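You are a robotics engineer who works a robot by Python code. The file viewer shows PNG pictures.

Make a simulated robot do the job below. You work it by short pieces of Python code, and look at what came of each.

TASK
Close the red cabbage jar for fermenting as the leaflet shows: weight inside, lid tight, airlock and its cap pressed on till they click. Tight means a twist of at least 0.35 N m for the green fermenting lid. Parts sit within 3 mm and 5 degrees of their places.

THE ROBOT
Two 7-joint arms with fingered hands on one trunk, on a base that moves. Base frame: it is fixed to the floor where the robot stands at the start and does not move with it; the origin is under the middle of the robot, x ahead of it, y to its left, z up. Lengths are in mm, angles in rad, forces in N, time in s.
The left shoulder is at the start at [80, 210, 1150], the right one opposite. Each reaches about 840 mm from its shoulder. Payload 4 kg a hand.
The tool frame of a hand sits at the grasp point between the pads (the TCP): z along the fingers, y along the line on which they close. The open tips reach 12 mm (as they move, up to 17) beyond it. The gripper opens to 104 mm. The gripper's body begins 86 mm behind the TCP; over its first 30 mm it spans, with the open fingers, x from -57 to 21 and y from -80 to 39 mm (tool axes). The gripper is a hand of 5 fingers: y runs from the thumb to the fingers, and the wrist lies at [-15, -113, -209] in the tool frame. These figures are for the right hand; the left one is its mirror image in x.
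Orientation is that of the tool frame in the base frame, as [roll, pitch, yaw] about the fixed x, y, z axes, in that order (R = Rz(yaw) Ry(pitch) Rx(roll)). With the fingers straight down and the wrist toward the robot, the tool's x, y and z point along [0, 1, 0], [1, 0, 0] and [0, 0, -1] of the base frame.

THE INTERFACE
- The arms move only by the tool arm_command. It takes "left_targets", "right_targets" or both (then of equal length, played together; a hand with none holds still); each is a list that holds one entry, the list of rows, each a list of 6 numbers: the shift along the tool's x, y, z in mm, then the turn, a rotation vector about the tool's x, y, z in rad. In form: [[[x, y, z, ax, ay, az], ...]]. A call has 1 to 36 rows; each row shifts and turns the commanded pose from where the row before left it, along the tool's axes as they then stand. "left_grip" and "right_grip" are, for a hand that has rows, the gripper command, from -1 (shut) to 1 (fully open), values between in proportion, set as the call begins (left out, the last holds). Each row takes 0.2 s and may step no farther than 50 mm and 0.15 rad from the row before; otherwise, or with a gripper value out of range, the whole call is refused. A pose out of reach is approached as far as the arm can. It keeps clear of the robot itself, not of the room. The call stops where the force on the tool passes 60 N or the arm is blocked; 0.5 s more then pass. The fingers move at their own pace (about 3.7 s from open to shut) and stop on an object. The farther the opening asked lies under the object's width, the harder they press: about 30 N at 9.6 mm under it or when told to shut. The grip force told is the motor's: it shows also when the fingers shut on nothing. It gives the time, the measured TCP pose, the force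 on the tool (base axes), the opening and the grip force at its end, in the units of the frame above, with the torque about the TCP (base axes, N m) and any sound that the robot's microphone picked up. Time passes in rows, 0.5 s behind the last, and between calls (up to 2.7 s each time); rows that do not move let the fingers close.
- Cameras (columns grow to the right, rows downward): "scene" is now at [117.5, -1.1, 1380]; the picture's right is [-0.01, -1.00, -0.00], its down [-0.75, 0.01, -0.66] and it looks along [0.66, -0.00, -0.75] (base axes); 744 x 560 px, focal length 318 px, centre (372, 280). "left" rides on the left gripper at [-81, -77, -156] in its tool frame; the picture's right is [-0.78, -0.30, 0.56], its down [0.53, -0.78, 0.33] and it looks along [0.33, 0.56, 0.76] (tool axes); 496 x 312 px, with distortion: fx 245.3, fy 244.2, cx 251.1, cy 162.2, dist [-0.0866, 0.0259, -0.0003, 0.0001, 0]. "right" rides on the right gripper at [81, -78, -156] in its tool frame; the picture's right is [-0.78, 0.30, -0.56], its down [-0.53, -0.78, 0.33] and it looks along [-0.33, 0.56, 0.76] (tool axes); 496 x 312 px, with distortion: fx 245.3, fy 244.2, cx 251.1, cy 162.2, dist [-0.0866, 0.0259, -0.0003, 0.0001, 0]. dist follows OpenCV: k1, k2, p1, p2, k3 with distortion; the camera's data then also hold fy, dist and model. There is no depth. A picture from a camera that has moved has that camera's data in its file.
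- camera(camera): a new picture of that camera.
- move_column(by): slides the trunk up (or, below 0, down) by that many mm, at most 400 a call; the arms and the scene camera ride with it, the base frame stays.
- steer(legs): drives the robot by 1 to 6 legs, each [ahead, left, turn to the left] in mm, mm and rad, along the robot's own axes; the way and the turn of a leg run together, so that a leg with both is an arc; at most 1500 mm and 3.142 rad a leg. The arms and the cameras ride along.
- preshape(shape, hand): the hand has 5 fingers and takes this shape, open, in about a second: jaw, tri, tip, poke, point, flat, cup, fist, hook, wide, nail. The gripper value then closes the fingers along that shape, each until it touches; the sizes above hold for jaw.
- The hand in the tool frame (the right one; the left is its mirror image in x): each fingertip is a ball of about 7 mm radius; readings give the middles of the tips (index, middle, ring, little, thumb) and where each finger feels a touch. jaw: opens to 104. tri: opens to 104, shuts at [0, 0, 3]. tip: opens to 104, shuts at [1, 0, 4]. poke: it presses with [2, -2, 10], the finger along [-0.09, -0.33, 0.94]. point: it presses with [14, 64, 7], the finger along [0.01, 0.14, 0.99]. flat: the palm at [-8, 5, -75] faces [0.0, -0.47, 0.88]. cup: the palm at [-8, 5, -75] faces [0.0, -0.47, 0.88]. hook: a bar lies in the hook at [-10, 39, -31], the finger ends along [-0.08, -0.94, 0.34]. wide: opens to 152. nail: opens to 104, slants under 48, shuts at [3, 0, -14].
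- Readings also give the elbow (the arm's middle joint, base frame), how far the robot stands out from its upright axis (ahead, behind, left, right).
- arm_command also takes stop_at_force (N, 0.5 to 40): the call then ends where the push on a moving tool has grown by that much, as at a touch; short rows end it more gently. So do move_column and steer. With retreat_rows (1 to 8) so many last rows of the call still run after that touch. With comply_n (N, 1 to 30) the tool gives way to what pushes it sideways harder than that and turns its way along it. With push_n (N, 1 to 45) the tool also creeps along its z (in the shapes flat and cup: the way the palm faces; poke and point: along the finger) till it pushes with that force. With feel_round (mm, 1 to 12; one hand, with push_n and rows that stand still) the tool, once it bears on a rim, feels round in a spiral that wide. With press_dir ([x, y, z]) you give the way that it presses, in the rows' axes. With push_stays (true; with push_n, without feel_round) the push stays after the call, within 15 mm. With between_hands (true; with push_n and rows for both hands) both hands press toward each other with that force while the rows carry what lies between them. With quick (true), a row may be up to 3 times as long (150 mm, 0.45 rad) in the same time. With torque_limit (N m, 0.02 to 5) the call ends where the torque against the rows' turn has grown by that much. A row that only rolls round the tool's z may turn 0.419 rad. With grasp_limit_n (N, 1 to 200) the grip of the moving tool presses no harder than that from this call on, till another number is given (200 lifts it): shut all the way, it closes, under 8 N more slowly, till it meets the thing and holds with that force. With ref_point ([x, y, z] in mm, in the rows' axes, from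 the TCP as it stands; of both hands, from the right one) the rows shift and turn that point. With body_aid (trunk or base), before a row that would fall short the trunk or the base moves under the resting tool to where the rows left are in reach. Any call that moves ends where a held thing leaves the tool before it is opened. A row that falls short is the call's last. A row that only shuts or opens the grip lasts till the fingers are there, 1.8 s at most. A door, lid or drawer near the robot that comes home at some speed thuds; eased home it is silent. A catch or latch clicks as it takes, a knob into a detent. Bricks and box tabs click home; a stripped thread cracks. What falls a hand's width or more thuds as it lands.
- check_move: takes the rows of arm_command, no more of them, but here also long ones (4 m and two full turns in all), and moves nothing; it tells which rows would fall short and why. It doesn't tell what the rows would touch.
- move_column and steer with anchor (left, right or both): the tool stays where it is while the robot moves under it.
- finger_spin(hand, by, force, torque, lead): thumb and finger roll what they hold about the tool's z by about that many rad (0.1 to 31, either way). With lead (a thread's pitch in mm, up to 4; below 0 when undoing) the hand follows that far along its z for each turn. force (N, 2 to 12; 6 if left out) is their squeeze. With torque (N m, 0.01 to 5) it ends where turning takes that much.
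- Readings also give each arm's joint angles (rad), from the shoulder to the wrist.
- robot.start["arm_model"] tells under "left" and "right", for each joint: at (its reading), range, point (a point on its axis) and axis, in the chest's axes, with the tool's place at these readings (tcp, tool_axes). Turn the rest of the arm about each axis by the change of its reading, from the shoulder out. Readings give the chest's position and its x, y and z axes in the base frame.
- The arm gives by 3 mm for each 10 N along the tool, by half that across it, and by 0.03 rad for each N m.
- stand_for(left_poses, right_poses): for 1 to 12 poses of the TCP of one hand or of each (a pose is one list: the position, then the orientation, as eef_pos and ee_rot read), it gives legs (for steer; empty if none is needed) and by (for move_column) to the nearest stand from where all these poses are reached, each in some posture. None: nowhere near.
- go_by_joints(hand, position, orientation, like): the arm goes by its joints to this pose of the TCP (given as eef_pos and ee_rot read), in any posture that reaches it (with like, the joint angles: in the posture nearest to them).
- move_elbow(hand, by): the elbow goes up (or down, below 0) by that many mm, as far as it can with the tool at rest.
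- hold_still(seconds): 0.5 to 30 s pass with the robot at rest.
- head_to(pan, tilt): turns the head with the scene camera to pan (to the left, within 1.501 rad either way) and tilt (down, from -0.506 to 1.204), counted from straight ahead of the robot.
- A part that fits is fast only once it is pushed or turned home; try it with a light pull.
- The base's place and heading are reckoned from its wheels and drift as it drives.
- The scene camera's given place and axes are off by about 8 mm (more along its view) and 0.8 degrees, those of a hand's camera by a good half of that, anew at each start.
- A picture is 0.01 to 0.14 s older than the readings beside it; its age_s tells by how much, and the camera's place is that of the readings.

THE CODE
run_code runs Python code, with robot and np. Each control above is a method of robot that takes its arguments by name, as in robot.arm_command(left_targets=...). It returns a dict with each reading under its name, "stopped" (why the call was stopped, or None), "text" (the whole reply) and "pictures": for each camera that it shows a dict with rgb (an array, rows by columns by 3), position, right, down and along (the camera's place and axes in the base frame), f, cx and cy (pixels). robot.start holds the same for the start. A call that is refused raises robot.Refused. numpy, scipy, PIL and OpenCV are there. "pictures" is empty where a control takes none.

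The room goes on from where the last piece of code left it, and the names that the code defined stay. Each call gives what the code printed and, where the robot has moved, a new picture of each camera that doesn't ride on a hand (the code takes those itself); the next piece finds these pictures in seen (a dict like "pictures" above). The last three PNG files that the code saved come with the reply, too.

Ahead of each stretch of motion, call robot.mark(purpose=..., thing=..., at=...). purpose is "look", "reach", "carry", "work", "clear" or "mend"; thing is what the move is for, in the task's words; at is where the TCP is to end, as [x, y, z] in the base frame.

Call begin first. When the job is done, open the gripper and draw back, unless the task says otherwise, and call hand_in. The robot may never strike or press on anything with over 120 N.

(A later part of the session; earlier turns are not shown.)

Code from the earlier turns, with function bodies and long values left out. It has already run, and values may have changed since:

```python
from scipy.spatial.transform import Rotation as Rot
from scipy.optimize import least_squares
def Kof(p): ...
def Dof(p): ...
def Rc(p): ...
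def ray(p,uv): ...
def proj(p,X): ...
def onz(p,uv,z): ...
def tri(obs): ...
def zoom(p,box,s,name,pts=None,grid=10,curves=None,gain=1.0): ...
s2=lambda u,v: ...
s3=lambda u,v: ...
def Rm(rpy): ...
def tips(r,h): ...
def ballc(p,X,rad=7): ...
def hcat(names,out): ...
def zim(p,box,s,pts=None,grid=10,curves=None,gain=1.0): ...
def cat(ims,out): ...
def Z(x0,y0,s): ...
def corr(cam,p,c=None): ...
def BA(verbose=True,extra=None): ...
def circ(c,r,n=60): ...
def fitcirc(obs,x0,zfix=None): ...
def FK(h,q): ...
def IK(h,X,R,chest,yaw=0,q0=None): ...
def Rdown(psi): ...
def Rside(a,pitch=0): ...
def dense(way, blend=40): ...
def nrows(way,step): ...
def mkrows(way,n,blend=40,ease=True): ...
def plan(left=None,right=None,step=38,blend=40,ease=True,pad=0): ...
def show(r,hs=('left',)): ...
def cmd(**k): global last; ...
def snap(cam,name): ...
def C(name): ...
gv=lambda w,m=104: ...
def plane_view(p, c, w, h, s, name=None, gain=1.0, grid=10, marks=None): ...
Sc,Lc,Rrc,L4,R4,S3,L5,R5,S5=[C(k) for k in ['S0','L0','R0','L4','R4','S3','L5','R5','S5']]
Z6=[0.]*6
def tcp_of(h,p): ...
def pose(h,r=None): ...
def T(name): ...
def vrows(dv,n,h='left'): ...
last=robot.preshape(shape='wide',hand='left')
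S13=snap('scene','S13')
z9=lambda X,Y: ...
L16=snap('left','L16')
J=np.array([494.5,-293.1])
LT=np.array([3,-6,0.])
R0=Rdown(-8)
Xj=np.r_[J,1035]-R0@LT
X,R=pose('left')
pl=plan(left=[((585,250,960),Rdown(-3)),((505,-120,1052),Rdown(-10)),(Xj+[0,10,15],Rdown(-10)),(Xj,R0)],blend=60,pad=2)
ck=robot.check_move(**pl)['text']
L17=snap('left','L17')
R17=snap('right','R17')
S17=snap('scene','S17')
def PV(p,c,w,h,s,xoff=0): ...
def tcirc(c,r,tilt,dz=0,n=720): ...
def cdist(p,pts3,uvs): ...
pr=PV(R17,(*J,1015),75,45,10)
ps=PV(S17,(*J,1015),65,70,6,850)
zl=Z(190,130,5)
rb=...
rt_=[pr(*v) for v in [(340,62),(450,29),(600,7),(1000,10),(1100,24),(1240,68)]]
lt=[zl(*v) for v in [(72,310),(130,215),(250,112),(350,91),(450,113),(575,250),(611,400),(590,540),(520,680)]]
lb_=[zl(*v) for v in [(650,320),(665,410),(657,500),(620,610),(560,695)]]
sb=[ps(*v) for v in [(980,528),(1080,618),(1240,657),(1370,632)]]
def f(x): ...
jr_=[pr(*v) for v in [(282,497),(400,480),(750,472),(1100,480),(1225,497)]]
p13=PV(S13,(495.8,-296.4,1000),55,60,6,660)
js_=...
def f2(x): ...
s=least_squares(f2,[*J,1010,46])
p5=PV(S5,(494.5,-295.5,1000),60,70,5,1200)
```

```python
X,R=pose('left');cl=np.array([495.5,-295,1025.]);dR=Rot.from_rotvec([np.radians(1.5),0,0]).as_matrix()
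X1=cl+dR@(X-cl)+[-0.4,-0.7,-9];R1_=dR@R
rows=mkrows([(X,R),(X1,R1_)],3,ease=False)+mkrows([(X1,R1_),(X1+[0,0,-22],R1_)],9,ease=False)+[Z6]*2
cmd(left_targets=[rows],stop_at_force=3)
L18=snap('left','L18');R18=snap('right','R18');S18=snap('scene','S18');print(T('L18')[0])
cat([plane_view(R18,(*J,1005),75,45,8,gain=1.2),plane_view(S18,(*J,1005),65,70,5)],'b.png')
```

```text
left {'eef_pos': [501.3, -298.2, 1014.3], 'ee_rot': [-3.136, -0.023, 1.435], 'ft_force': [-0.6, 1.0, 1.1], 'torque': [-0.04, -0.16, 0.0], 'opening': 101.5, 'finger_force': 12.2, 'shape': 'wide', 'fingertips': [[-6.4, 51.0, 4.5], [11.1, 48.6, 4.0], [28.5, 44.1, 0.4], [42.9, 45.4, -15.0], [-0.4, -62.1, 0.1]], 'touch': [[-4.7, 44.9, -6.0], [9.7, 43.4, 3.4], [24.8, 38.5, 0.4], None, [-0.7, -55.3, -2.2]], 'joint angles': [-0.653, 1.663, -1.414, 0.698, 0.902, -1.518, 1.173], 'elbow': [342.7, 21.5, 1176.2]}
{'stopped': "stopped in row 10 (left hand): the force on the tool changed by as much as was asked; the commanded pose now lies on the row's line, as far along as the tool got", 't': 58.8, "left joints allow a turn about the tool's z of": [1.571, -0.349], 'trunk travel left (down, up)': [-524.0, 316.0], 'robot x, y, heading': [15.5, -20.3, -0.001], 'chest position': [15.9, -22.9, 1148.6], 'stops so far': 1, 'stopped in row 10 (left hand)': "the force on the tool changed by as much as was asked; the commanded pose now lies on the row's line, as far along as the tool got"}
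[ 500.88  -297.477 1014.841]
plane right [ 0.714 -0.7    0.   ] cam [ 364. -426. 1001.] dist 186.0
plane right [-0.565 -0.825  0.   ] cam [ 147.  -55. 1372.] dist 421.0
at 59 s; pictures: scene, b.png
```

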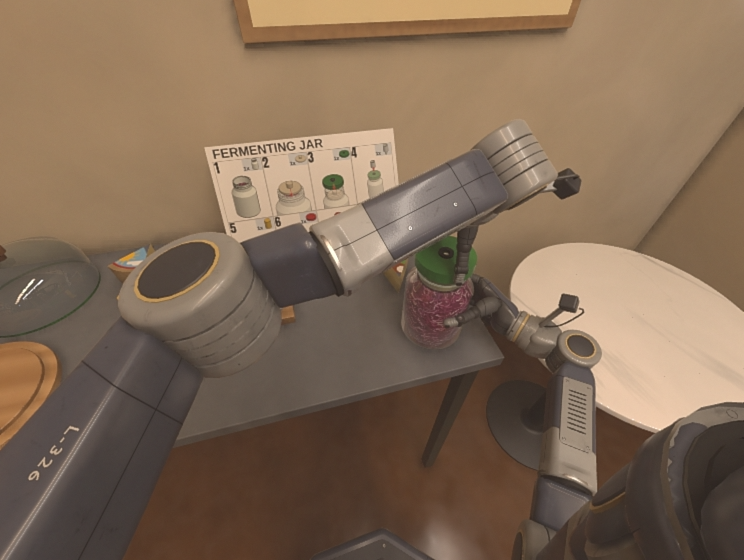

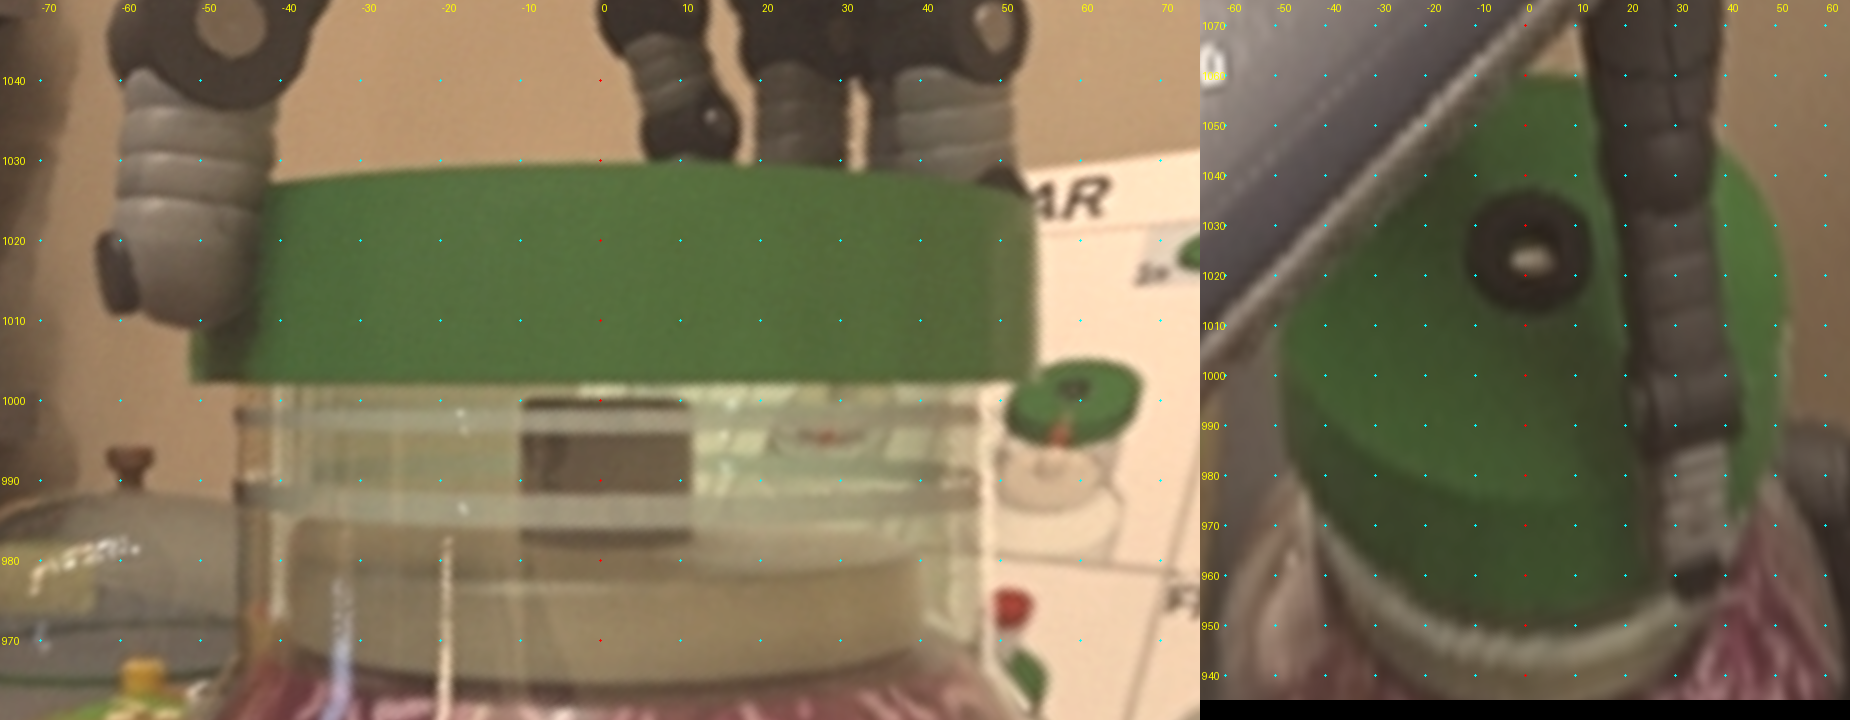

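```python
def turnrows(X,R,c,ang,n,dz=0):
    rows=[];c=np.array([c[0],c[1],X[2]]);Xp,Rp=X,R
    for i in range(1,n+1):
        Q=Rot.from_euler('z',ang*i/n).as_matrix();Xn=c+Q@(X-c)+[0,0,dz*i/n];Rn=Q@R
        rows.append(list(map(float,np.r_[Rp.T@(Xn-Xp),Rot.from_matrix(Rp.T@Rn).as_rotvec()])));Xp,Rp=Xn,Rn
    return rows
psi=lambda R:float(np.degrees(np.arctan2(R[1,1],R[0,1])))
X,R=pose('left');cl=X+R@[0.2,-6,4];print(cl,psi(R))
rows=turnrows(X,R,cl,-np.radians(86),13)
ck=robot.check_move(left_targets=[rows])['text'];print(ck);assert ck.startswith('every')
robot.mark(purpose='work',thing='green fermenting lid',at=[495,-301,1012])
cmd(left_targets=[rows],push_n=4,torque_limit=0.5);show(last,['right'])
L19=snap('left','L19');R19=snap('right','R19');S19=snap('scene','S19');print(T('L19')[0],psi(T('L19')[1]))
cat([plane_view(R19,(*J,985),75,60,7,gain=1.2),zim(L19,(190,130,360,312),4,gain=1.2)],'b.png')
```

```text
[ 494.958 -296.382 1010.869] -7.735341463252607
every row is in reach
left fingertips at the last pose, as now bent (base frame): [[485.0, -353.0, 1009.0], [502.0, -352.0, 1010.0], [520.0, -349.0, 1014.0], [534.0, -352.0, 1029.0], [498.0, -241.0, 1014.0]]
left {'eef_pos': [493.2, -300.8, 1014.5], 'ee_rot': [-3.136, -0.02, -0.063], 'ft_force': [-1.0, 2.7, 4.3], 'torque': [0.06, -0.01, 0.07], 'opening': 100.1, 'finger_force': 12.1, 'shape': 'wide', 'fingertips': [[-5.4, 49.8, 4.7], [10.5, 47.9, 4.6], [26.9, 43.6, -0.1], [42.9, 45.4, -15.0], [-2.0, -62.5, -0.2]], 'touch': [[-5.4, 44.2, -4.1], [10.1, 43.0, 4.9], None, None, [-1.5, -57.2, -4.7]], 'joint angles': [-0.501, 1.56, -1.018, 0.555, 1.449, -1.312, -0.654], 'elbow': [368.8, 60.0, 1137.0]}
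{'stopped': None, 't': 61.9, "left joints allow a turn about the tool's z of": [0.175, -1.92], 'trunk travel left (down, up)': [-524.0, 316.0], 'robot x, y, heading': [15.5, -20.3, -0.001], 'chest position': [17.5, -22.7, 1149.4], 'stops so far': 1}
right {'eef_pos': [495.4, -304.0, 916.4], 'ee_rot': [0.09, -1.56, -2.015], 'ft_force': [3.5, -3.1, -0.6], 'torque': [0.01, -0.09, 0.03], 'opening': 111.2, 'finger_force': 24.5, 'shape': 'wide', 'fingertips': [[6.4, 60.9, 0.4], [-11.3, 62.0, 2.9], [-26.8, 60.8, -1.4], [-42.6, 57.9, -19.7], [1.6, -70.3, -3.5]], 'touch': [[6.9, 55.4, -5.5], [-10.9, 56.8, 3.8], [-27.4, 56.9, -0.1], None, [1.8, -62.9, -8.4]], 'joint angles': [1.34, 0.168, -0.62, 1.536, 1.649, -1.288, 0.105], 'elbow': [90.2, -268.4, 851.5]}
{'stopped': None, 't': 61.9, "left joints allow a turn about the tool's z of": [0.175, -1.92], 'trunk travel left (down, up)': [-524.0, 316.0], 'robot x, y, heading': [15.5, -20.3, -0.001], 'chest position': [17.5, -22.7, 1149.4], 'stops so far': 1}
[ 494.829 -300.602 1012.939] -93.6057230120444
plane right [ 0.714 -0.7    0.   ] cam [ 364. -426. 1001.] dist 186.0
at 62 s; pictures: scene, b.png
```

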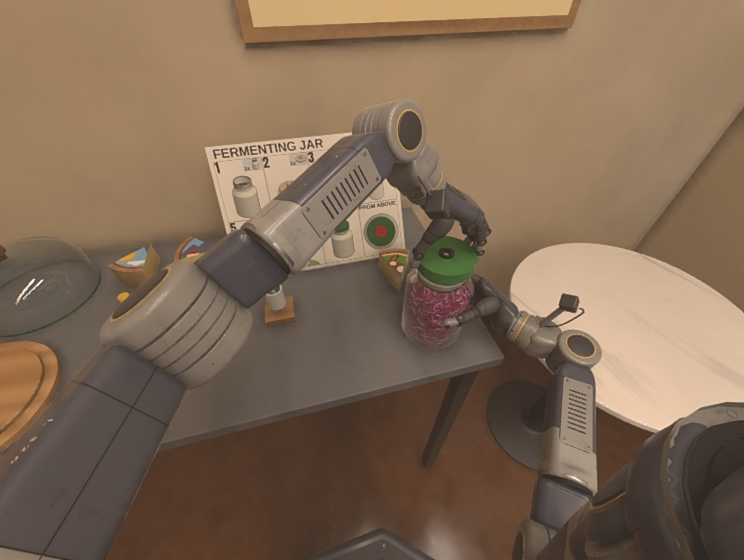

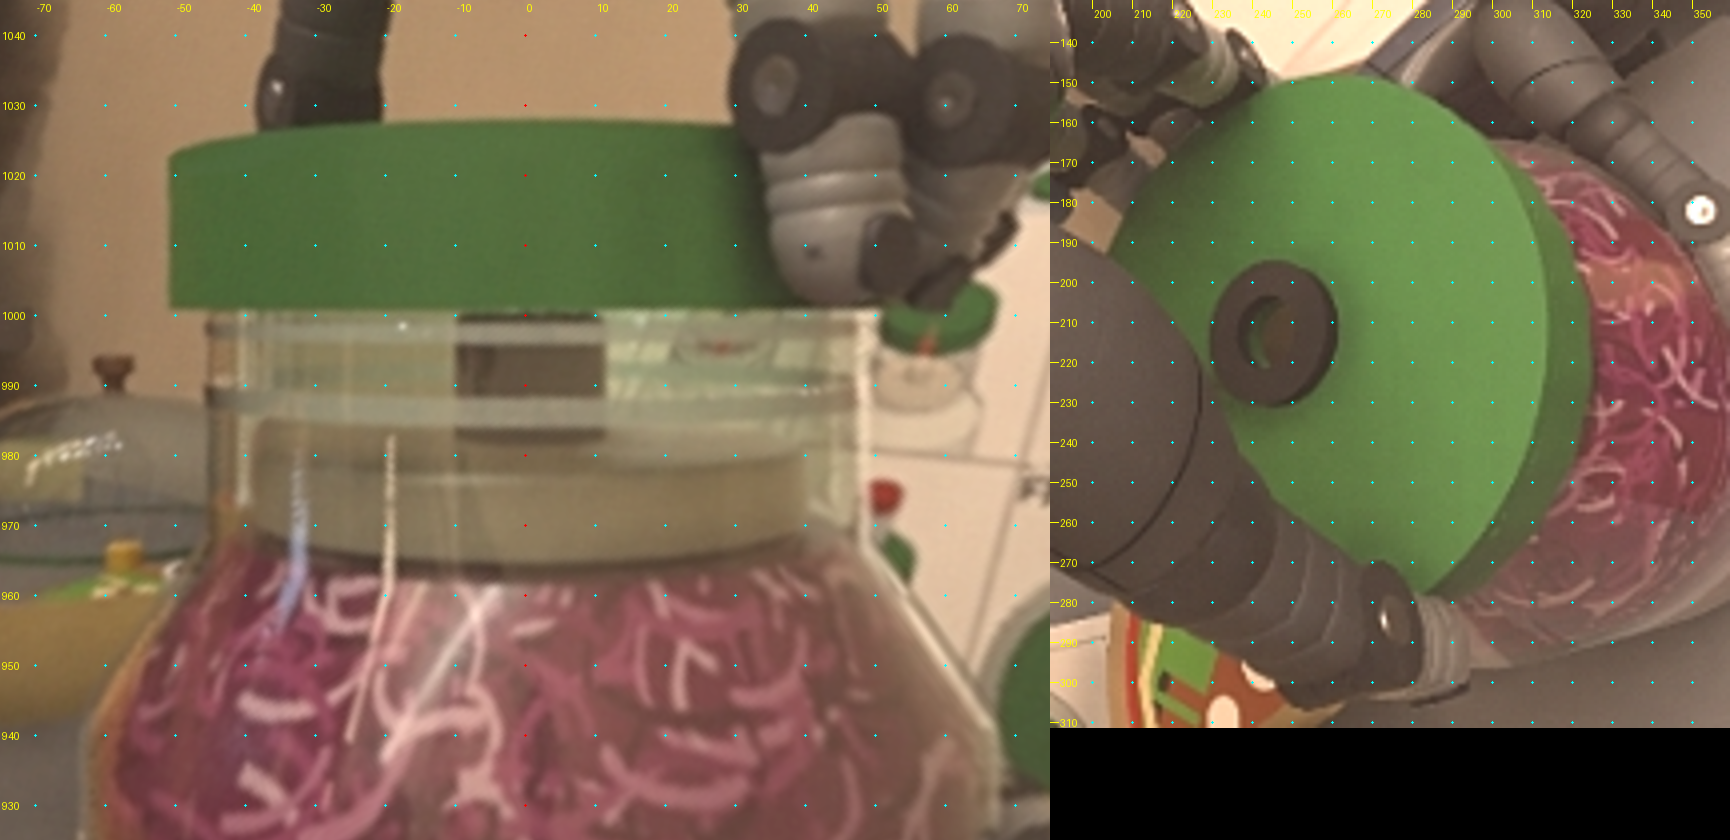

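```python
JL=np.array([494.7,-295.6])
def regrip(z,ps0=-6,force=15,off=(1.5,-3.5)):
    X,R=pose('left');Rn=Rdown(ps0);Xn=np.r_[JL,z]-Rn@[off[0],off[1],0]
    Rm_=Rdown((psi(R)+ps0)/2);Xm=np.r_[JL,z]-Rm_@[1,-2,0]
    rows=[Z6]*3+mkrows([(X,R),(Xm,Rm_),(Xn,Rn)],max(3,int(np.ceil(abs(np.radians(psi(R)-ps0))/.14))),ease=False)
    cmd(left_targets=[rows],left_grip=gv(122,152));assert last['stopped'] is None
    cmd(left_targets=[[Z6]*5],left_grip=-1,grasp_limit_n=force);assert last['stopped'] is None
def lidpic(n):
    R_=snap('right','R%d'%n);L_=snap('left','L%d'%n);print(T('L%d'%n)[0],psi(T('L%d'%n)[1]))
    cat([plane_view(R_,(*J,985),75,60,7,gain=1.2),zim(L_,(190,130,360,312),4,gain=1.2)],'b.png')
regrip(1012.5)
assert last['left_finger_force']>8 and last['left_opening']>90
X,R=pose('left')
cmd(left_targets=[turnrows(X,R,JL,-np.radians(88),13)],push_n=3,torque_limit=0.45);show(last,['right'])
lidpic(20)
```

```text
left {'eef_pos': [497.4, -299.3, 1010.4], 'ee_rot': [3.141, 0.004, 1.462], 'ft_force': [-0.5, -0.5, -0.1], 'torque': [0.01, 0.02, -0.02], 'opening': 121.8, 'finger_force': 0.1, 'shape': 'wide', 'fingertips': [[-6.6, 68.2, -2.1], [10.9, 67.7, -1.1], [26.9, 68.1, -4.6], [42.9, 66.2, -26.5], [-0.7, -69.2, -4.0]], 'joint angles': [-0.649, 1.607, -1.302, 0.737, 0.78, -1.552, 1.206], 'elbow': [341.0, 23.3, 1155.5]}
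{'stopped': None, 't': 67.3, "left joints allow a turn about the tool's z of": [1.745, -0.524], 'trunk travel left (down, up)': [-524.0, 316.0], 'robot x, y, heading': [15.5, -20.4, -0.001], 'chest position': [17.2, -23.4, 1150.4], 'stops so far': 1}
left {'eef_pos': [496.7, -299.2, 1012.3], 'ee_rot': [-3.139, 0.003, 1.462], 'ft_force': [-2.4, 0.6, 2.6], 'mean force': [-0.92, 0.09, 1.33], 'torque': [0.03, 0.07, -0.02], 'opening': 99.6, 'finger_force': 15.0, 'shape': 'wide', 'fingertips': [[-5.8, 55.0, 3.5], [10.7, 54.1, 3.8], [27.2, 50.9, 0.1], [42.9, 58.3, -19.9], [0.0, -58.9, 1.8]], 'touch': [[-5.1, 48.0, -6.3], [11.1, 50.5, 4.1], [25.9, 46.1, 0.2], None, [-0.3, -51.0, -7.8]], 'joint angles': [-0.654, 1.611, -1.3, 0.73, 0.782, -1.553, 1.203], 'elbow': [343.8, 21.3, 1156.8]}
{'stopped': None, 't': 69.6, "left joints allow a turn about the tool's z of": [1.745, -0.524], 'trunk travel left (down, up)': [-524.0, 316.0], 'robot x, y, heading': [15.5, -20.4, -0.001], 'chest position': [16.6, -22.6, 1151.3], 'stops so far': 1}
left {'eef_pos': [490.3, -294.5, 1010.9], 'ee_rot': [3.141, 0.006, -0.068], 'ft_force': [-3.2, 3.2, 3.3], 'torque': [0.05, -0.02, 0.13], 'opening': 99.6, 'finger_force': 14.6, 'shape': 'wide', 'fingertips': [[-5.8, 55.0, 3.5], [10.7, 54.1, 3.8], [27.0, 49.7, 0.1], [42.7, 58.8, -20.8], [-0.7, -58.7, 1.5]], 'touch': [[-5.8, 47.5, -7.4], [11.5, 49.2, 4.1], [26.2, 45.0, 0.3], None, [-2.1, -51.1, -8.2]], 'joint angles': [-0.49, 1.524, -0.934, 0.581, 1.389, -1.347, -0.654], 'elbow': [365.1, 60.6, 1123.6]}
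{'stopped': None, 't': 72.7, "left joints allow a turn about the tool's z of": [0.175, -2.094], 'trunk travel left (down, up)': [-524.0, 316.0], 'robot x, y, heading': [15.5, -20.3, -0.001], 'chest position': [17.3, -22.6, 1150.9], 'stops so far': 1}
right {'eef_pos': [495.4, -304.0, 916.4], 'ee_rot': [0.09, -1.56, -2.015], 'ft_force': [4.0, -2.7, 0.2], 'torque': [0.0, -0.13, 0.03], 'opening': 111.1, 'finger_force': 24.5, 'shape': 'wide', 'fingertips': [[6.4, 60.9, 0.4], [-11.3, 62.0, 2.9], [-26.8, 60.8, -1.4], [-42.6, 57.9, -19.7], [1.6, -70.3, -3.5]], 'touch': [[6.4, 55.9, -5.1], [-10.5, 57.2, 4.0], [-26.9, 57.2, 0.9], None, [2.2, -62.1, -8.1]], 'joint angles': [1.34, 0.168, -0.62, 1.532, 1.649, -1.288, 0.101], 'elbow': [91.4, -266.1, 851.6]}
{'stopped': None, 't': 72.7, "left joints allow a turn about the tool's z of": [0.175, -2.094], 'trunk travel left (down, up)': [-524.0, 316.0], 'robot x, y, heading': [15.5, -20.3, -0.001], 'chest position': [17.3, -22.6, 1150.9], 'stops so far': 1}
[ 491.12  -295.654 1011.819] -93.89580641816518
plane right [ 0.714 -0.7    0.   ] cam [ 364. -426. 1001.] dist 186.0
at 73 s; pictures: scene, b.png
```

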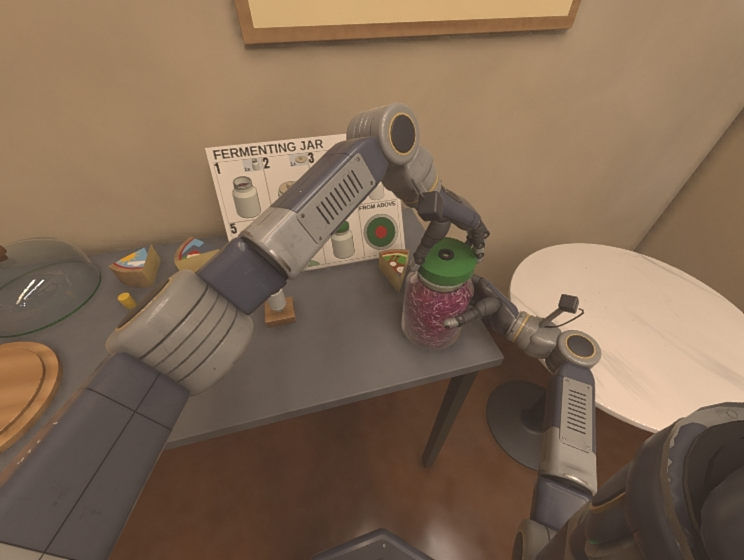

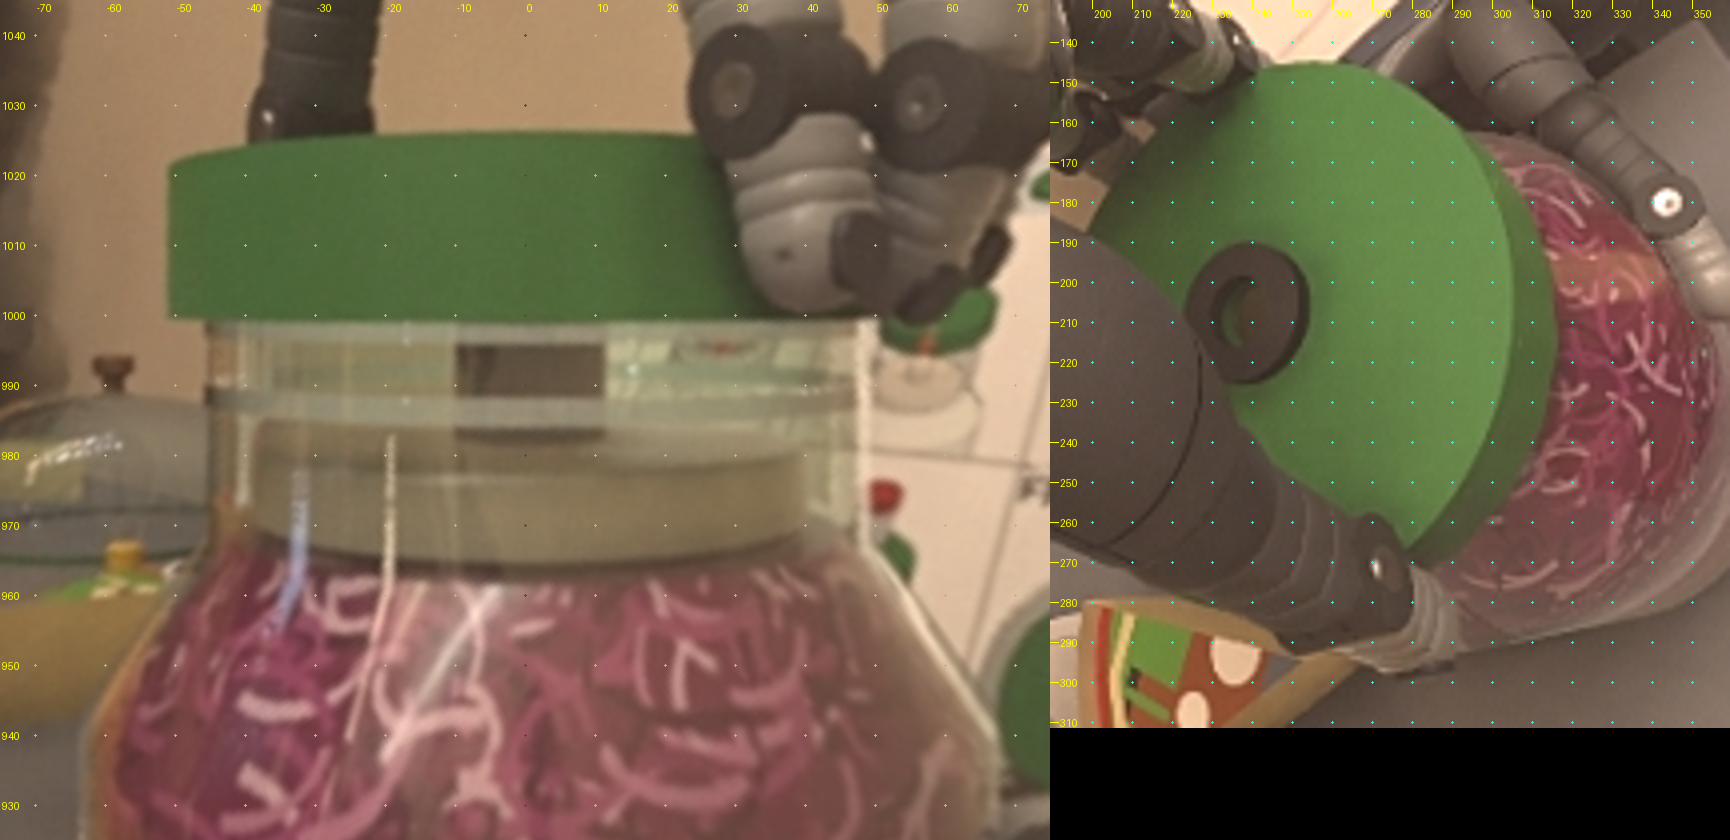

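```python
JL=np.array([494.9,-295.0])
regrip(1011.5)
assert last['left_finger_force']>8 and last['left_opening']>90
X,R=pose('left')
cmd(left_targets=[turnrows(X,R,JL,-np.radians(88),16)],push_n=3,torque_limit=0.45);show(last,['right'])
lidpic(21)
```

```text
left {'eef_pos': [499.2, -298.2, 1009.5], 'ee_rot': [3.134, -0.006, 1.462], 'ft_force': [-0.2, -0.3, -1.2], 'torque': [0.01, -0.04, 0.02], 'opening': 121.5, 'finger_force': 0.2, 'shape': 'wide', 'fingertips': [[-6.1, 68.1, -2.6], [11.2, 68.7, -1.6], [28.0, 67.1, -5.2], [43.4, 65.7, -25.2], [0.0, -68.1, -3.1]], 'joint angles': [-0.661, 1.587, -1.243, 0.726, 0.712, -1.567, 1.183], 'elbow': [343.1, 20.0, 1145.4]}
{'stopped': None, 't': 78.4, "left joints allow a turn about the tool's z of": [1.745, -0.524], 'trunk travel left (down, up)': [-526.0, 314.0], 'robot x, y, heading': [15.5, -20.4, -0.001], 'chest position': [17.5, -23.1, 1149.6], 'stops so far': 1}
left {'eef_pos': [498.5, -298.9, 1010.5], 'ee_rot': [3.137, -0.001, 1.462], 'ft_force': [-1.7, 0.3, 2.8], 'mean force': [-0.66, 0.13, 0.73], 'torque': [-0.07, -0.01, -0.04], 'opening': 92.8, 'finger_force': 15.1, 'shape': 'wide', 'fingertips': [[-6.7, 55.0, 3.4], [10.9, 52.5, 3.9], [28.5, 47.7, -0.3], [42.6, 49.1, -15.1], [-0.2, -60.1, 1.1]], 'touch': [[-6.2, 46.1, -8.3], [11.3, 46.8, 4.1], None, None, [-0.2, -52.8, -7.7]], 'joint angles': [-0.663, 1.588, -1.239, 0.724, 0.714, -1.567, 1.18], 'elbow': [342.7, 15.3, 1148.6]}
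{'stopped': None, 't': 80.8, "left joints allow a turn about the tool's z of": [1.745, -0.524], 'trunk travel left (down, up)': [-526.0, 314.0], 'robot x, y, heading': [15.5, -20.4, -0.001], 'chest position': [17.2, -22.9, 1149.7], 'stops so far': 1}
left {'eef_pos': [491.3, -297.8, 1009.8], 'ee_rot': [3.138, 0.0, -0.074], 'ft_force': [-0.5, 5.8, 2.3], 'torque': [-0.01, 0.01, 0.09], 'opening': 93.1, 'finger_force': 15.1, 'shape': 'wide', 'fingertips': [[-4.9, 54.3, 4.0], [10.6, 51.6, 4.6], [28.5, 47.7, -0.3], [42.6, 49.1, -15.1], [-0.4, -61.0, 0.9]], 'touch': [[-4.9, 45.4, -8.4], [10.2, 46.0, 5.4], None, None, [-0.3, -53.5, -8.1]], 'joint angles': [-0.508, 1.517, -0.887, 0.569, 1.344, -1.354, -0.667], 'elbow': [361.4, 56.7, 1121.6]}
{'stopped': None, 't': 84.5, "left joints allow a turn about the tool's z of": [0.175, -2.094], 'trunk travel left (down, up)': [-526.0, 314.0], 'robot x, y, heading': [15.5, -20.3, -0.001], 'chest position': [16.0, -20.9, 1148.1], 'stops so far': 1}
right {'eef_pos': [495.4, -304.0, 916.4], 'ee_rot': [-0.08, -1.561, -1.846], 'ft_force': [2.3, -2.9, 0.3], 'torque': [0.01, -0.09, -0.01], 'opening': 110.9, 'finger_force': 25.0, 'shape': 'wide', 'fingertips': [[6.4, 60.9, 0.4], [-11.3, 62.0, 2.9], [-27.4, 60.9, 0.5], [-42.6, 57.9, -19.7], [1.1, -69.6, -3.2]], 'touch': [[6.4, 56.6, -5.4], [-10.9, 57.2, 3.6], [-27.3, 57.2, 0.3], None, [1.9, -64.1, -7.5]], 'joint angles': [1.34, 0.168, -0.62, 1.538, 1.648, -1.288, 0.106], 'elbow': [87.9, -267.0, 850.6]}
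{'stopped': None, 't': 84.5, "left joints allow a turn about the tool's z of": [0.175, -2.094], 'trunk travel left (down, up)': [-526.0, 314.0], 'robot x, y, heading': [15.5, -20.3, -0.001], 'chest position': [16.0, -20.9, 1148.1], 'stops so far': 1}
[ 492.456 -297.254 1010.31 ] -94.22825732619728
plane right [ 0.713 -0.701  0.   ] cam [ 364. -426. 1001.] dist 186.0
at 85 s; pictures: scene, b.png
```

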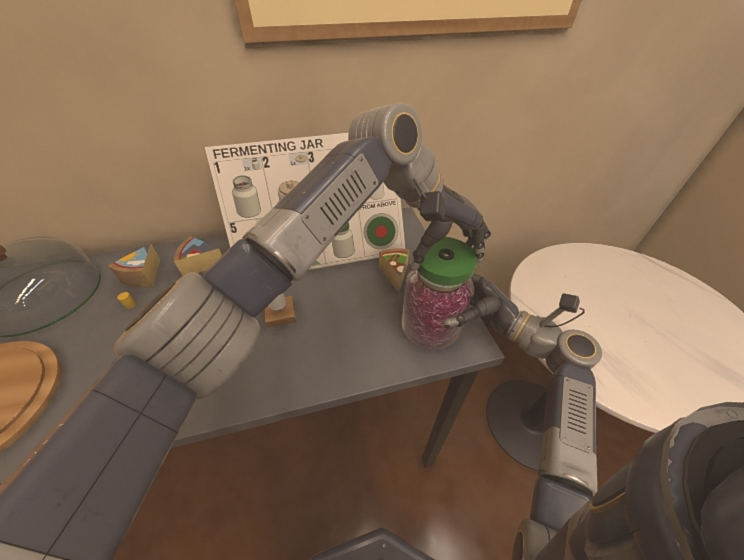

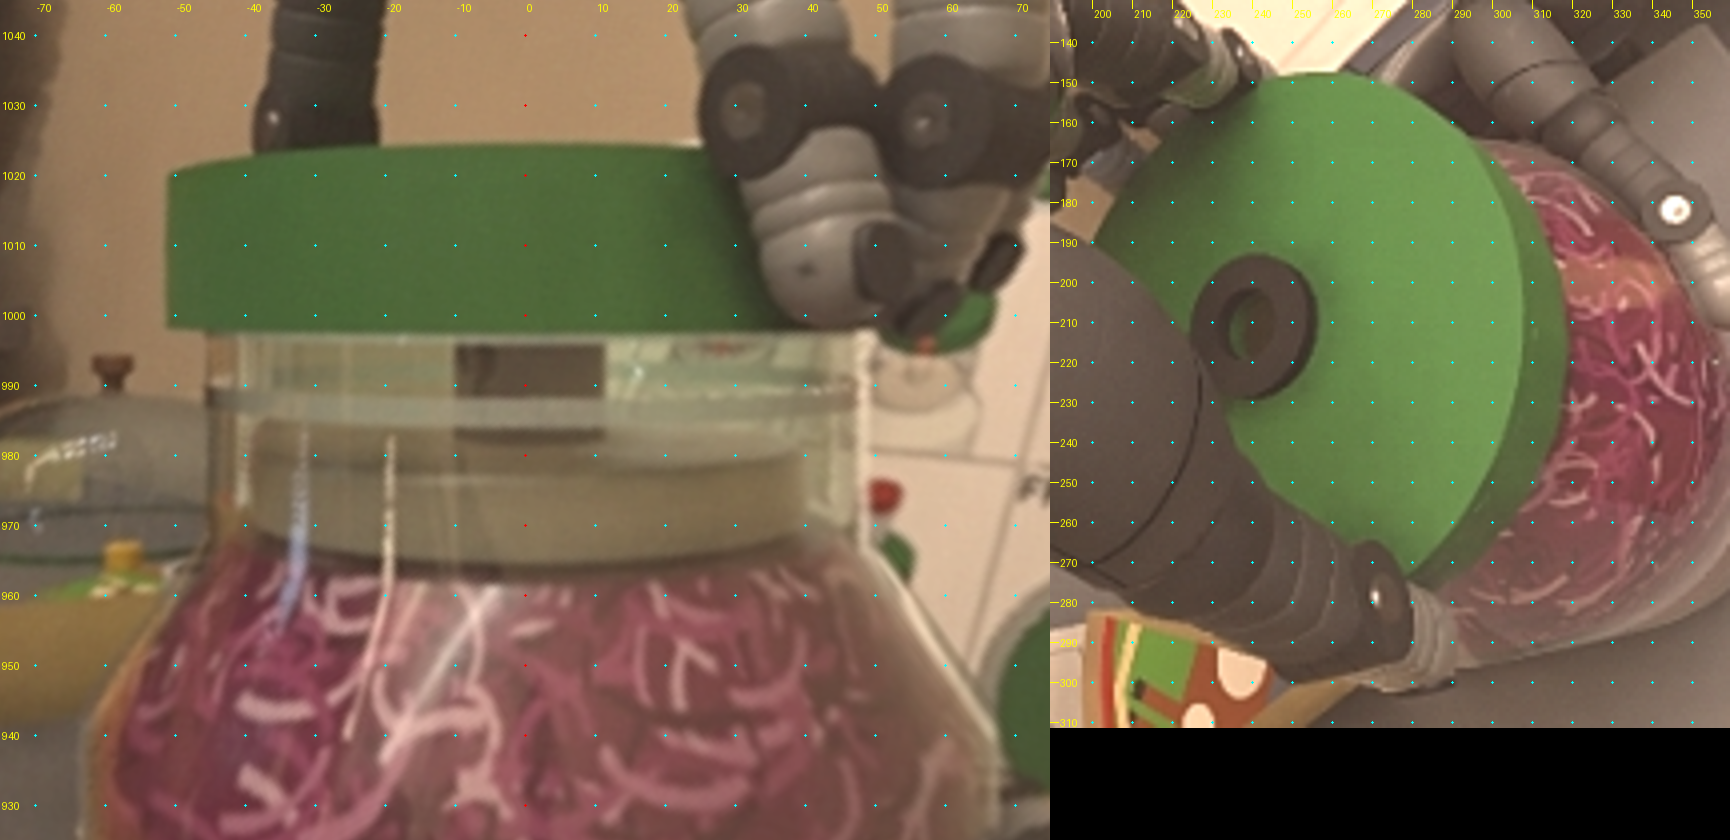

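```python
regrip(1011,force=20,off=(2.5,-2))
assert last['left_finger_force']>8 and last['left_opening']>88
X,R=pose('left')
cmd(left_targets=[turnrows(X,R,JL,-np.radians(88),20)],push_n=3,torque_limit=0.5);show(last,['right'])
lidpic(22)
```

```text
left {'eef_pos': [494.0, -301.3, 1009.1], 'ee_rot': [-3.138, 0.005, 1.466], 'ft_force': [0.0, 0.6, -0.2], 'torque': [-0.02, -0.02, -0.01], 'opening': 123.1, 'finger_force': 0.1, 'shape': 'wide', 'fingertips': [[-5.9, 67.2, -3.7], [10.9, 68.9, -0.6], [28.0, 68.5, -5.0], [42.7, 65.4, -25.2], [0.1, -67.9, -4.4]], 'joint angles': [-0.677, 1.559, -1.166, 0.726, 0.644, -1.588, 1.171], 'elbow': [340.3, 14.5, 1137.9]}
{'stopped': None, 't': 89.8, "left joints allow a turn about the tool's z of": [1.745, -0.524], 'trunk travel left (down, up)': [-524.0, 316.0], 'robot x, y, heading': [15.5, -20.4, -0.001], 'chest position': [16.2, -23.8, 1149.2], 'stops so far': 1}
left {'eef_pos': [496.1, -301.4, 1011.7], 'ee_rot': [-3.14, 0.005, 1.463], 'ft_force': [4.4, -1.0, 4.8], 'mean force': [1.8, -0.4, 1.94], 'torque': [-0.07, 0.07, 0.03], 'opening': 101.0, 'finger_force': 19.8, 'shape': 'wide', 'fingertips': [[-5.7, 55.6, 3.4], [10.7, 53.6, 4.2], [26.9, 51.5, 0.3], [41.3, 47.8, -13.5], [-0.7, -58.2, 1.8]], 'touch': [[-5.6, 47.0, -7.2], [10.8, 49.0, 2.7], [25.7, 45.8, -1.3], None, [-0.2, -50.8, -5.8]], 'joint angles': [-0.675, 1.562, -1.162, 0.726, 0.644, -1.587, 1.166], 'elbow': [339.1, 15.1, 1138.9]}
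{'stopped': None, 't': 92.0, "left joints allow a turn about the tool's z of": [1.745, -0.524], 'trunk travel left (down, up)': [-524.0, 316.0], 'robot x, y, heading': [15.6, -20.4, -0.001], 'chest position': [16.7, -23.6, 1149.2], 'stops so far': 1}
left {'eef_pos': [487.4, -295.5, 1011.1], 'ee_rot': [-3.138, 0.009, -0.063], 'ft_force': [2.9, 4.2, 3.3], 'torque': [-0.04, 0.04, 0.1], 'opening': 100.6, 'finger_force': 20.0, 'shape': 'wide', 'fingertips': [[-6.7, 54.3, 4.5], [11.9, 52.9, 4.5], [27.8, 49.9, -0.1], [42.8, 48.0, -13.7], [-0.2, -58.8, 1.8]], 'touch': [[-5.8, 46.1, -5.8], [10.3, 48.3, 3.4], [26.0, 45.5, -0.6], None, [1.1, -52.3, -5.6]], 'joint angles': [-0.508, 1.497, -0.836, 0.6, 1.286, -1.379, -0.637], 'elbow': [360.6, 58.3, 1115.3]}
{'stopped': None, 't': 96.4, "left joints allow a turn about the tool's z of": [0.349, -2.094], 'trunk travel left (down, up)': [-524.0, 316.0], 'robot x, y, heading': [15.5, -20.4, -0.001], 'chest position': [17.4, -22.8, 1149.9], 'stops so far': 1}
right {'eef_pos': [495.4, -304.1, 916.3], 'ee_rot': [0.106, -1.561, -2.034], 'ft_force': [3.1, -2.5, 0.8], 'torque': [-0.03, -0.09, 0.0], 'opening': 110.9, 'finger_force': 25.0, 'shape': 'wide', 'fingertips': [[6.4, 60.9, 0.4], [-11.3, 62.0, 2.9], [-27.4, 60.9, 0.5], [-42.6, 57.9, -19.7], [1.1, -69.6, -3.2]], 'touch': [[6.8, 56.3, -4.2], [-10.9, 56.5, 4.1], [-27.2, 57.6, -0.1], None, [1.9, -64.7, -8.1]], 'joint angles': [1.342, 0.164, -0.62, 1.538, 1.648, -1.29, 0.105], 'elbow': [89.4, -268.4, 850.0]}
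{'stopped': None, 't': 96.4, "left joints allow a turn about the tool's z of": [0.349, -2.094], 'trunk travel left (down, up)': [-524.0, 316.0], 'robot x, y, heading': [15.5, -20.4, -0.001], 'chest position': [17.4, -22.8, 1149.9], 'stops so far': 1}
[ 488.235 -294.317 1010.375] -93.60533884659272
plane right [ 0.709 -0.706  0.   ] cam [ 364. -424. 1001.] dist 185.0
at 96 s; pictures: scene, b.png
```

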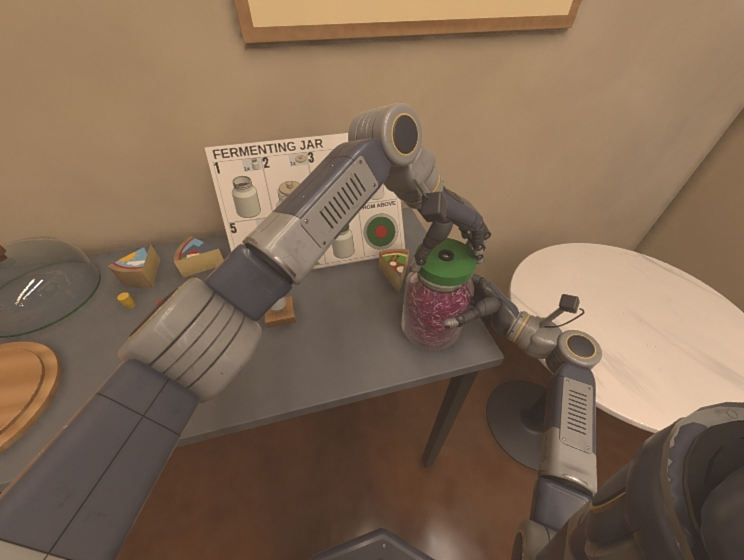

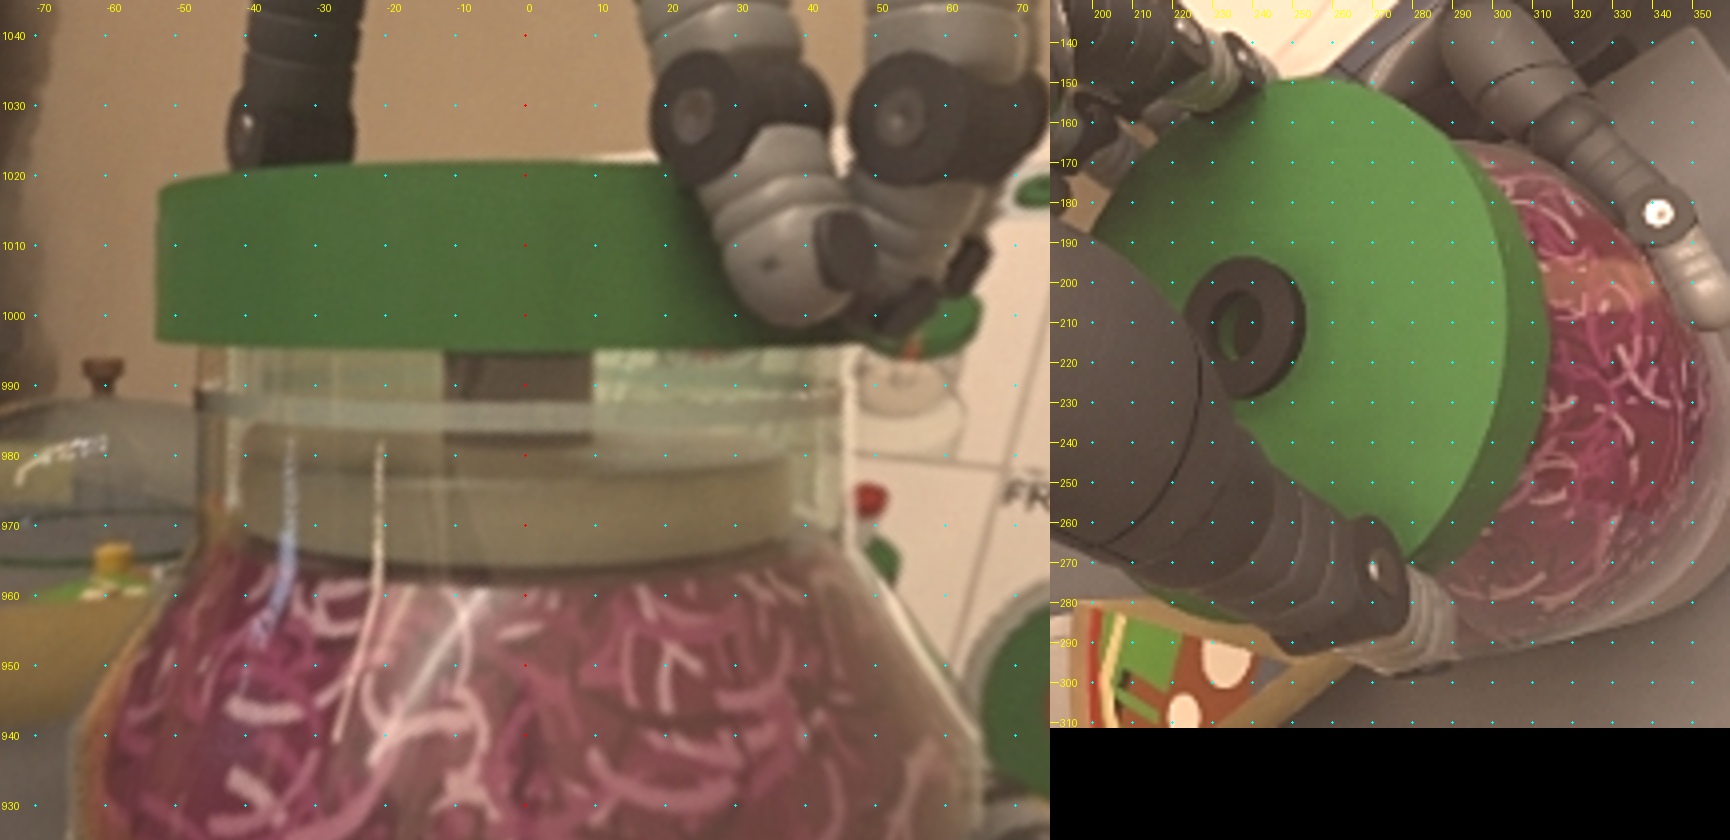

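```python
def regrip(z,ps0=-6,force=15,off=(1.5,-3.5)):
    X,R=pose('left');X=X-0.45*np.array(last['left_ft_force']);Rn=Rdown(ps0);Xn=np.r_[JL,z]-Rn@[off[0],off[1],0]
    Rm_=Rdown((psi(R)+ps0)/2);Xm=np.r_[JL,z]-Rm_@[1,-2,0]
    rows=[Z6]*3+mkrows([(X,R),(Xm,Rm_),(Xn,Rn)],max(3,int(np.ceil(abs(np.radians(psi(R)-ps0))/.14))),ease=False)
    cmd(left_targets=[rows],left_grip=gv(122,152));assert last['stopped'] is None
    cmd(left_targets=[[Z6]*5],left_grip=-1,grasp_limit_n=force);assert last['stopped'] is None
regrip(1008,force=20,off=(2.5,-2))
assert last['left_finger_force']>8 and last['left_opening']>88
X,R=pose('left')
cmd(left_targets=[turnrows(X,R,JL,-np.radians(88),22)],push_n=3,torque_limit=0.5);show(last,['right'])
lidpic(23)
```

```text
left {'eef_pos': [495.7, -299.1, 1008.4], 'ee_rot': [-3.14, 0.001, 1.458], 'ft_force': [0.1, -0.2, -0.9], 'torque': [-0.03, 0.01, -0.01], 'opening': 122.4, 'finger_force': 0.0, 'shape': 'wide', 'fingertips': [[-4.8, 66.7, -1.9], [10.7, 68.5, -0.5], [28.3, 67.6, -5.1], [43.0, 63.3, -23.8], [-0.1, -68.4, -3.8]], 'joint angles': [-0.677, 1.525, -1.089, 0.745, 0.565, -1.604, 1.141], 'elbow': [337.1, 15.1, 1128.1]}
{'stopped': None, 't': 101.2, "left joints allow a turn about the tool's z of": [1.745, -0.524], 'trunk travel left (down, up)': [-525.0, 315.0], 'robot x, y, heading': [15.5, -20.4, -0.001], 'chest position': [16.9, -22.8, 1150.0], 'stops so far': 1}
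left {'eef_pos': [496.3, -300.5, 1010.2], 'ee_rot': [3.137, 0.002, 1.458], 'ft_force': [-2.0, -1.7, 0.9], 'mean force': [-1.33, -0.26, 1.04], 'torque': [0.04, 0.18, 0.0], 'opening': 100.2, 'finger_force': 19.8, 'shape': 'wide', 'fingertips': [[-6.3, 54.4, 4.1], [11.1, 54.9, 3.9], [28.3, 50.5, -0.6], [42.5, 51.1, -15.9], [-0.1, -58.0, 2.3]], 'touch': [[-6.9, 49.2, -3.8], [10.4, 50.1, 3.5], [25.6, 46.7, -0.2], None, [-0.5, -50.6, -7.0]], 'joint angles': [-0.681, 1.527, -1.089, 0.742, 0.564, -1.604, 1.143], 'elbow': [337.1, 15.1, 1128.1]}
{'stopped': None, 't': 103.7, "left joints allow a turn about the tool's z of": [1.745, -0.524], 'trunk travel left (down, up)': [-525.0, 315.0], 'robot x, y, heading': [15.5, -20.4, -0.001], 'chest position': [16.6, -22.7, 1150.0], 'stops so far': 1}
left {'eef_pos': [491.8, -295.0, 1009.2], 'ee_rot': [3.14, 0.007, -0.072], 'ft_force': [-4.8, 5.1, 4.2], 'torque': [-0.08, -0.02, 0.1], 'opening': 101.6, 'finger_force': 20.1, 'shape': 'wide', 'fingertips': [[-7.9, 54.3, 3.8], [9.8, 54.1, 4.8], [26.7, 50.5, 1.4], [42.5, 51.1, -15.9], [0.0, -59.4, 2.3]], 'touch': [[-6.8, 48.0, -5.0], [8.6, 49.6, 5.3], [24.9, 45.5, -0.2], None, [-0.6, -52.2, -5.7]], 'joint angles': [-0.522, 1.487, -0.775, 0.576, 1.239, -1.389, -0.674], 'elbow': [357.4, 52.6, 1111.6]}
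{'stopped': None, 't': 108.6, "left joints allow a turn about the tool's z of": [0.175, -2.094], 'trunk travel left (down, up)': [-525.0, 315.0], 'robot x, y, heading': [15.5, -20.3, -0.001], 'chest position': [15.8, -21.6, 1151.0], 'stops so far': 1}
right {'eef_pos': [495.4, -303.6, 916.4], 'ee_rot': [0.256, -1.562, -2.185], 'ft_force': [3.5, -1.4, -0.9], 'torque': [0.0, -0.05, -0.11], 'opening': 110.9, 'finger_force': 24.6, 'shape': 'wide', 'fingertips': [[6.4, 60.9, 0.4], [-11.3, 62.0, 2.9], [-27.4, 60.9, 0.5], [-42.6, 57.9, -19.7], [1.1, -69.6, -3.2]], 'touch': [[7.4, 56.1, -5.3], [-11.1, 56.5, 3.8], [-26.4, 56.5, 0.5], None, [2.2, -64.5, -7.4]], 'joint angles': [1.34, 0.164, -0.62, 1.534, 1.648, -1.285, 0.101], 'elbow': [92.6, -267.8, 848.9]}
{'stopped': None, 't': 108.6, "left joints allow a turn about the tool's z of": [0.175, -2.094], 'trunk travel left (down, up)': [-525.0, 315.0], 'robot x, y, heading': [15.5, -20.3, -0.001], 'chest position': [15.8, -21.6, 1151.0], 'stops so far': 1}
[ 491.309 -294.11  1009.429] -94.13361369120159
plane right [ 0.71  -0.705  0.   ] cam [ 365. -424. 1002.] dist 184.0
at 109 s; pictures: scene, b.png
```

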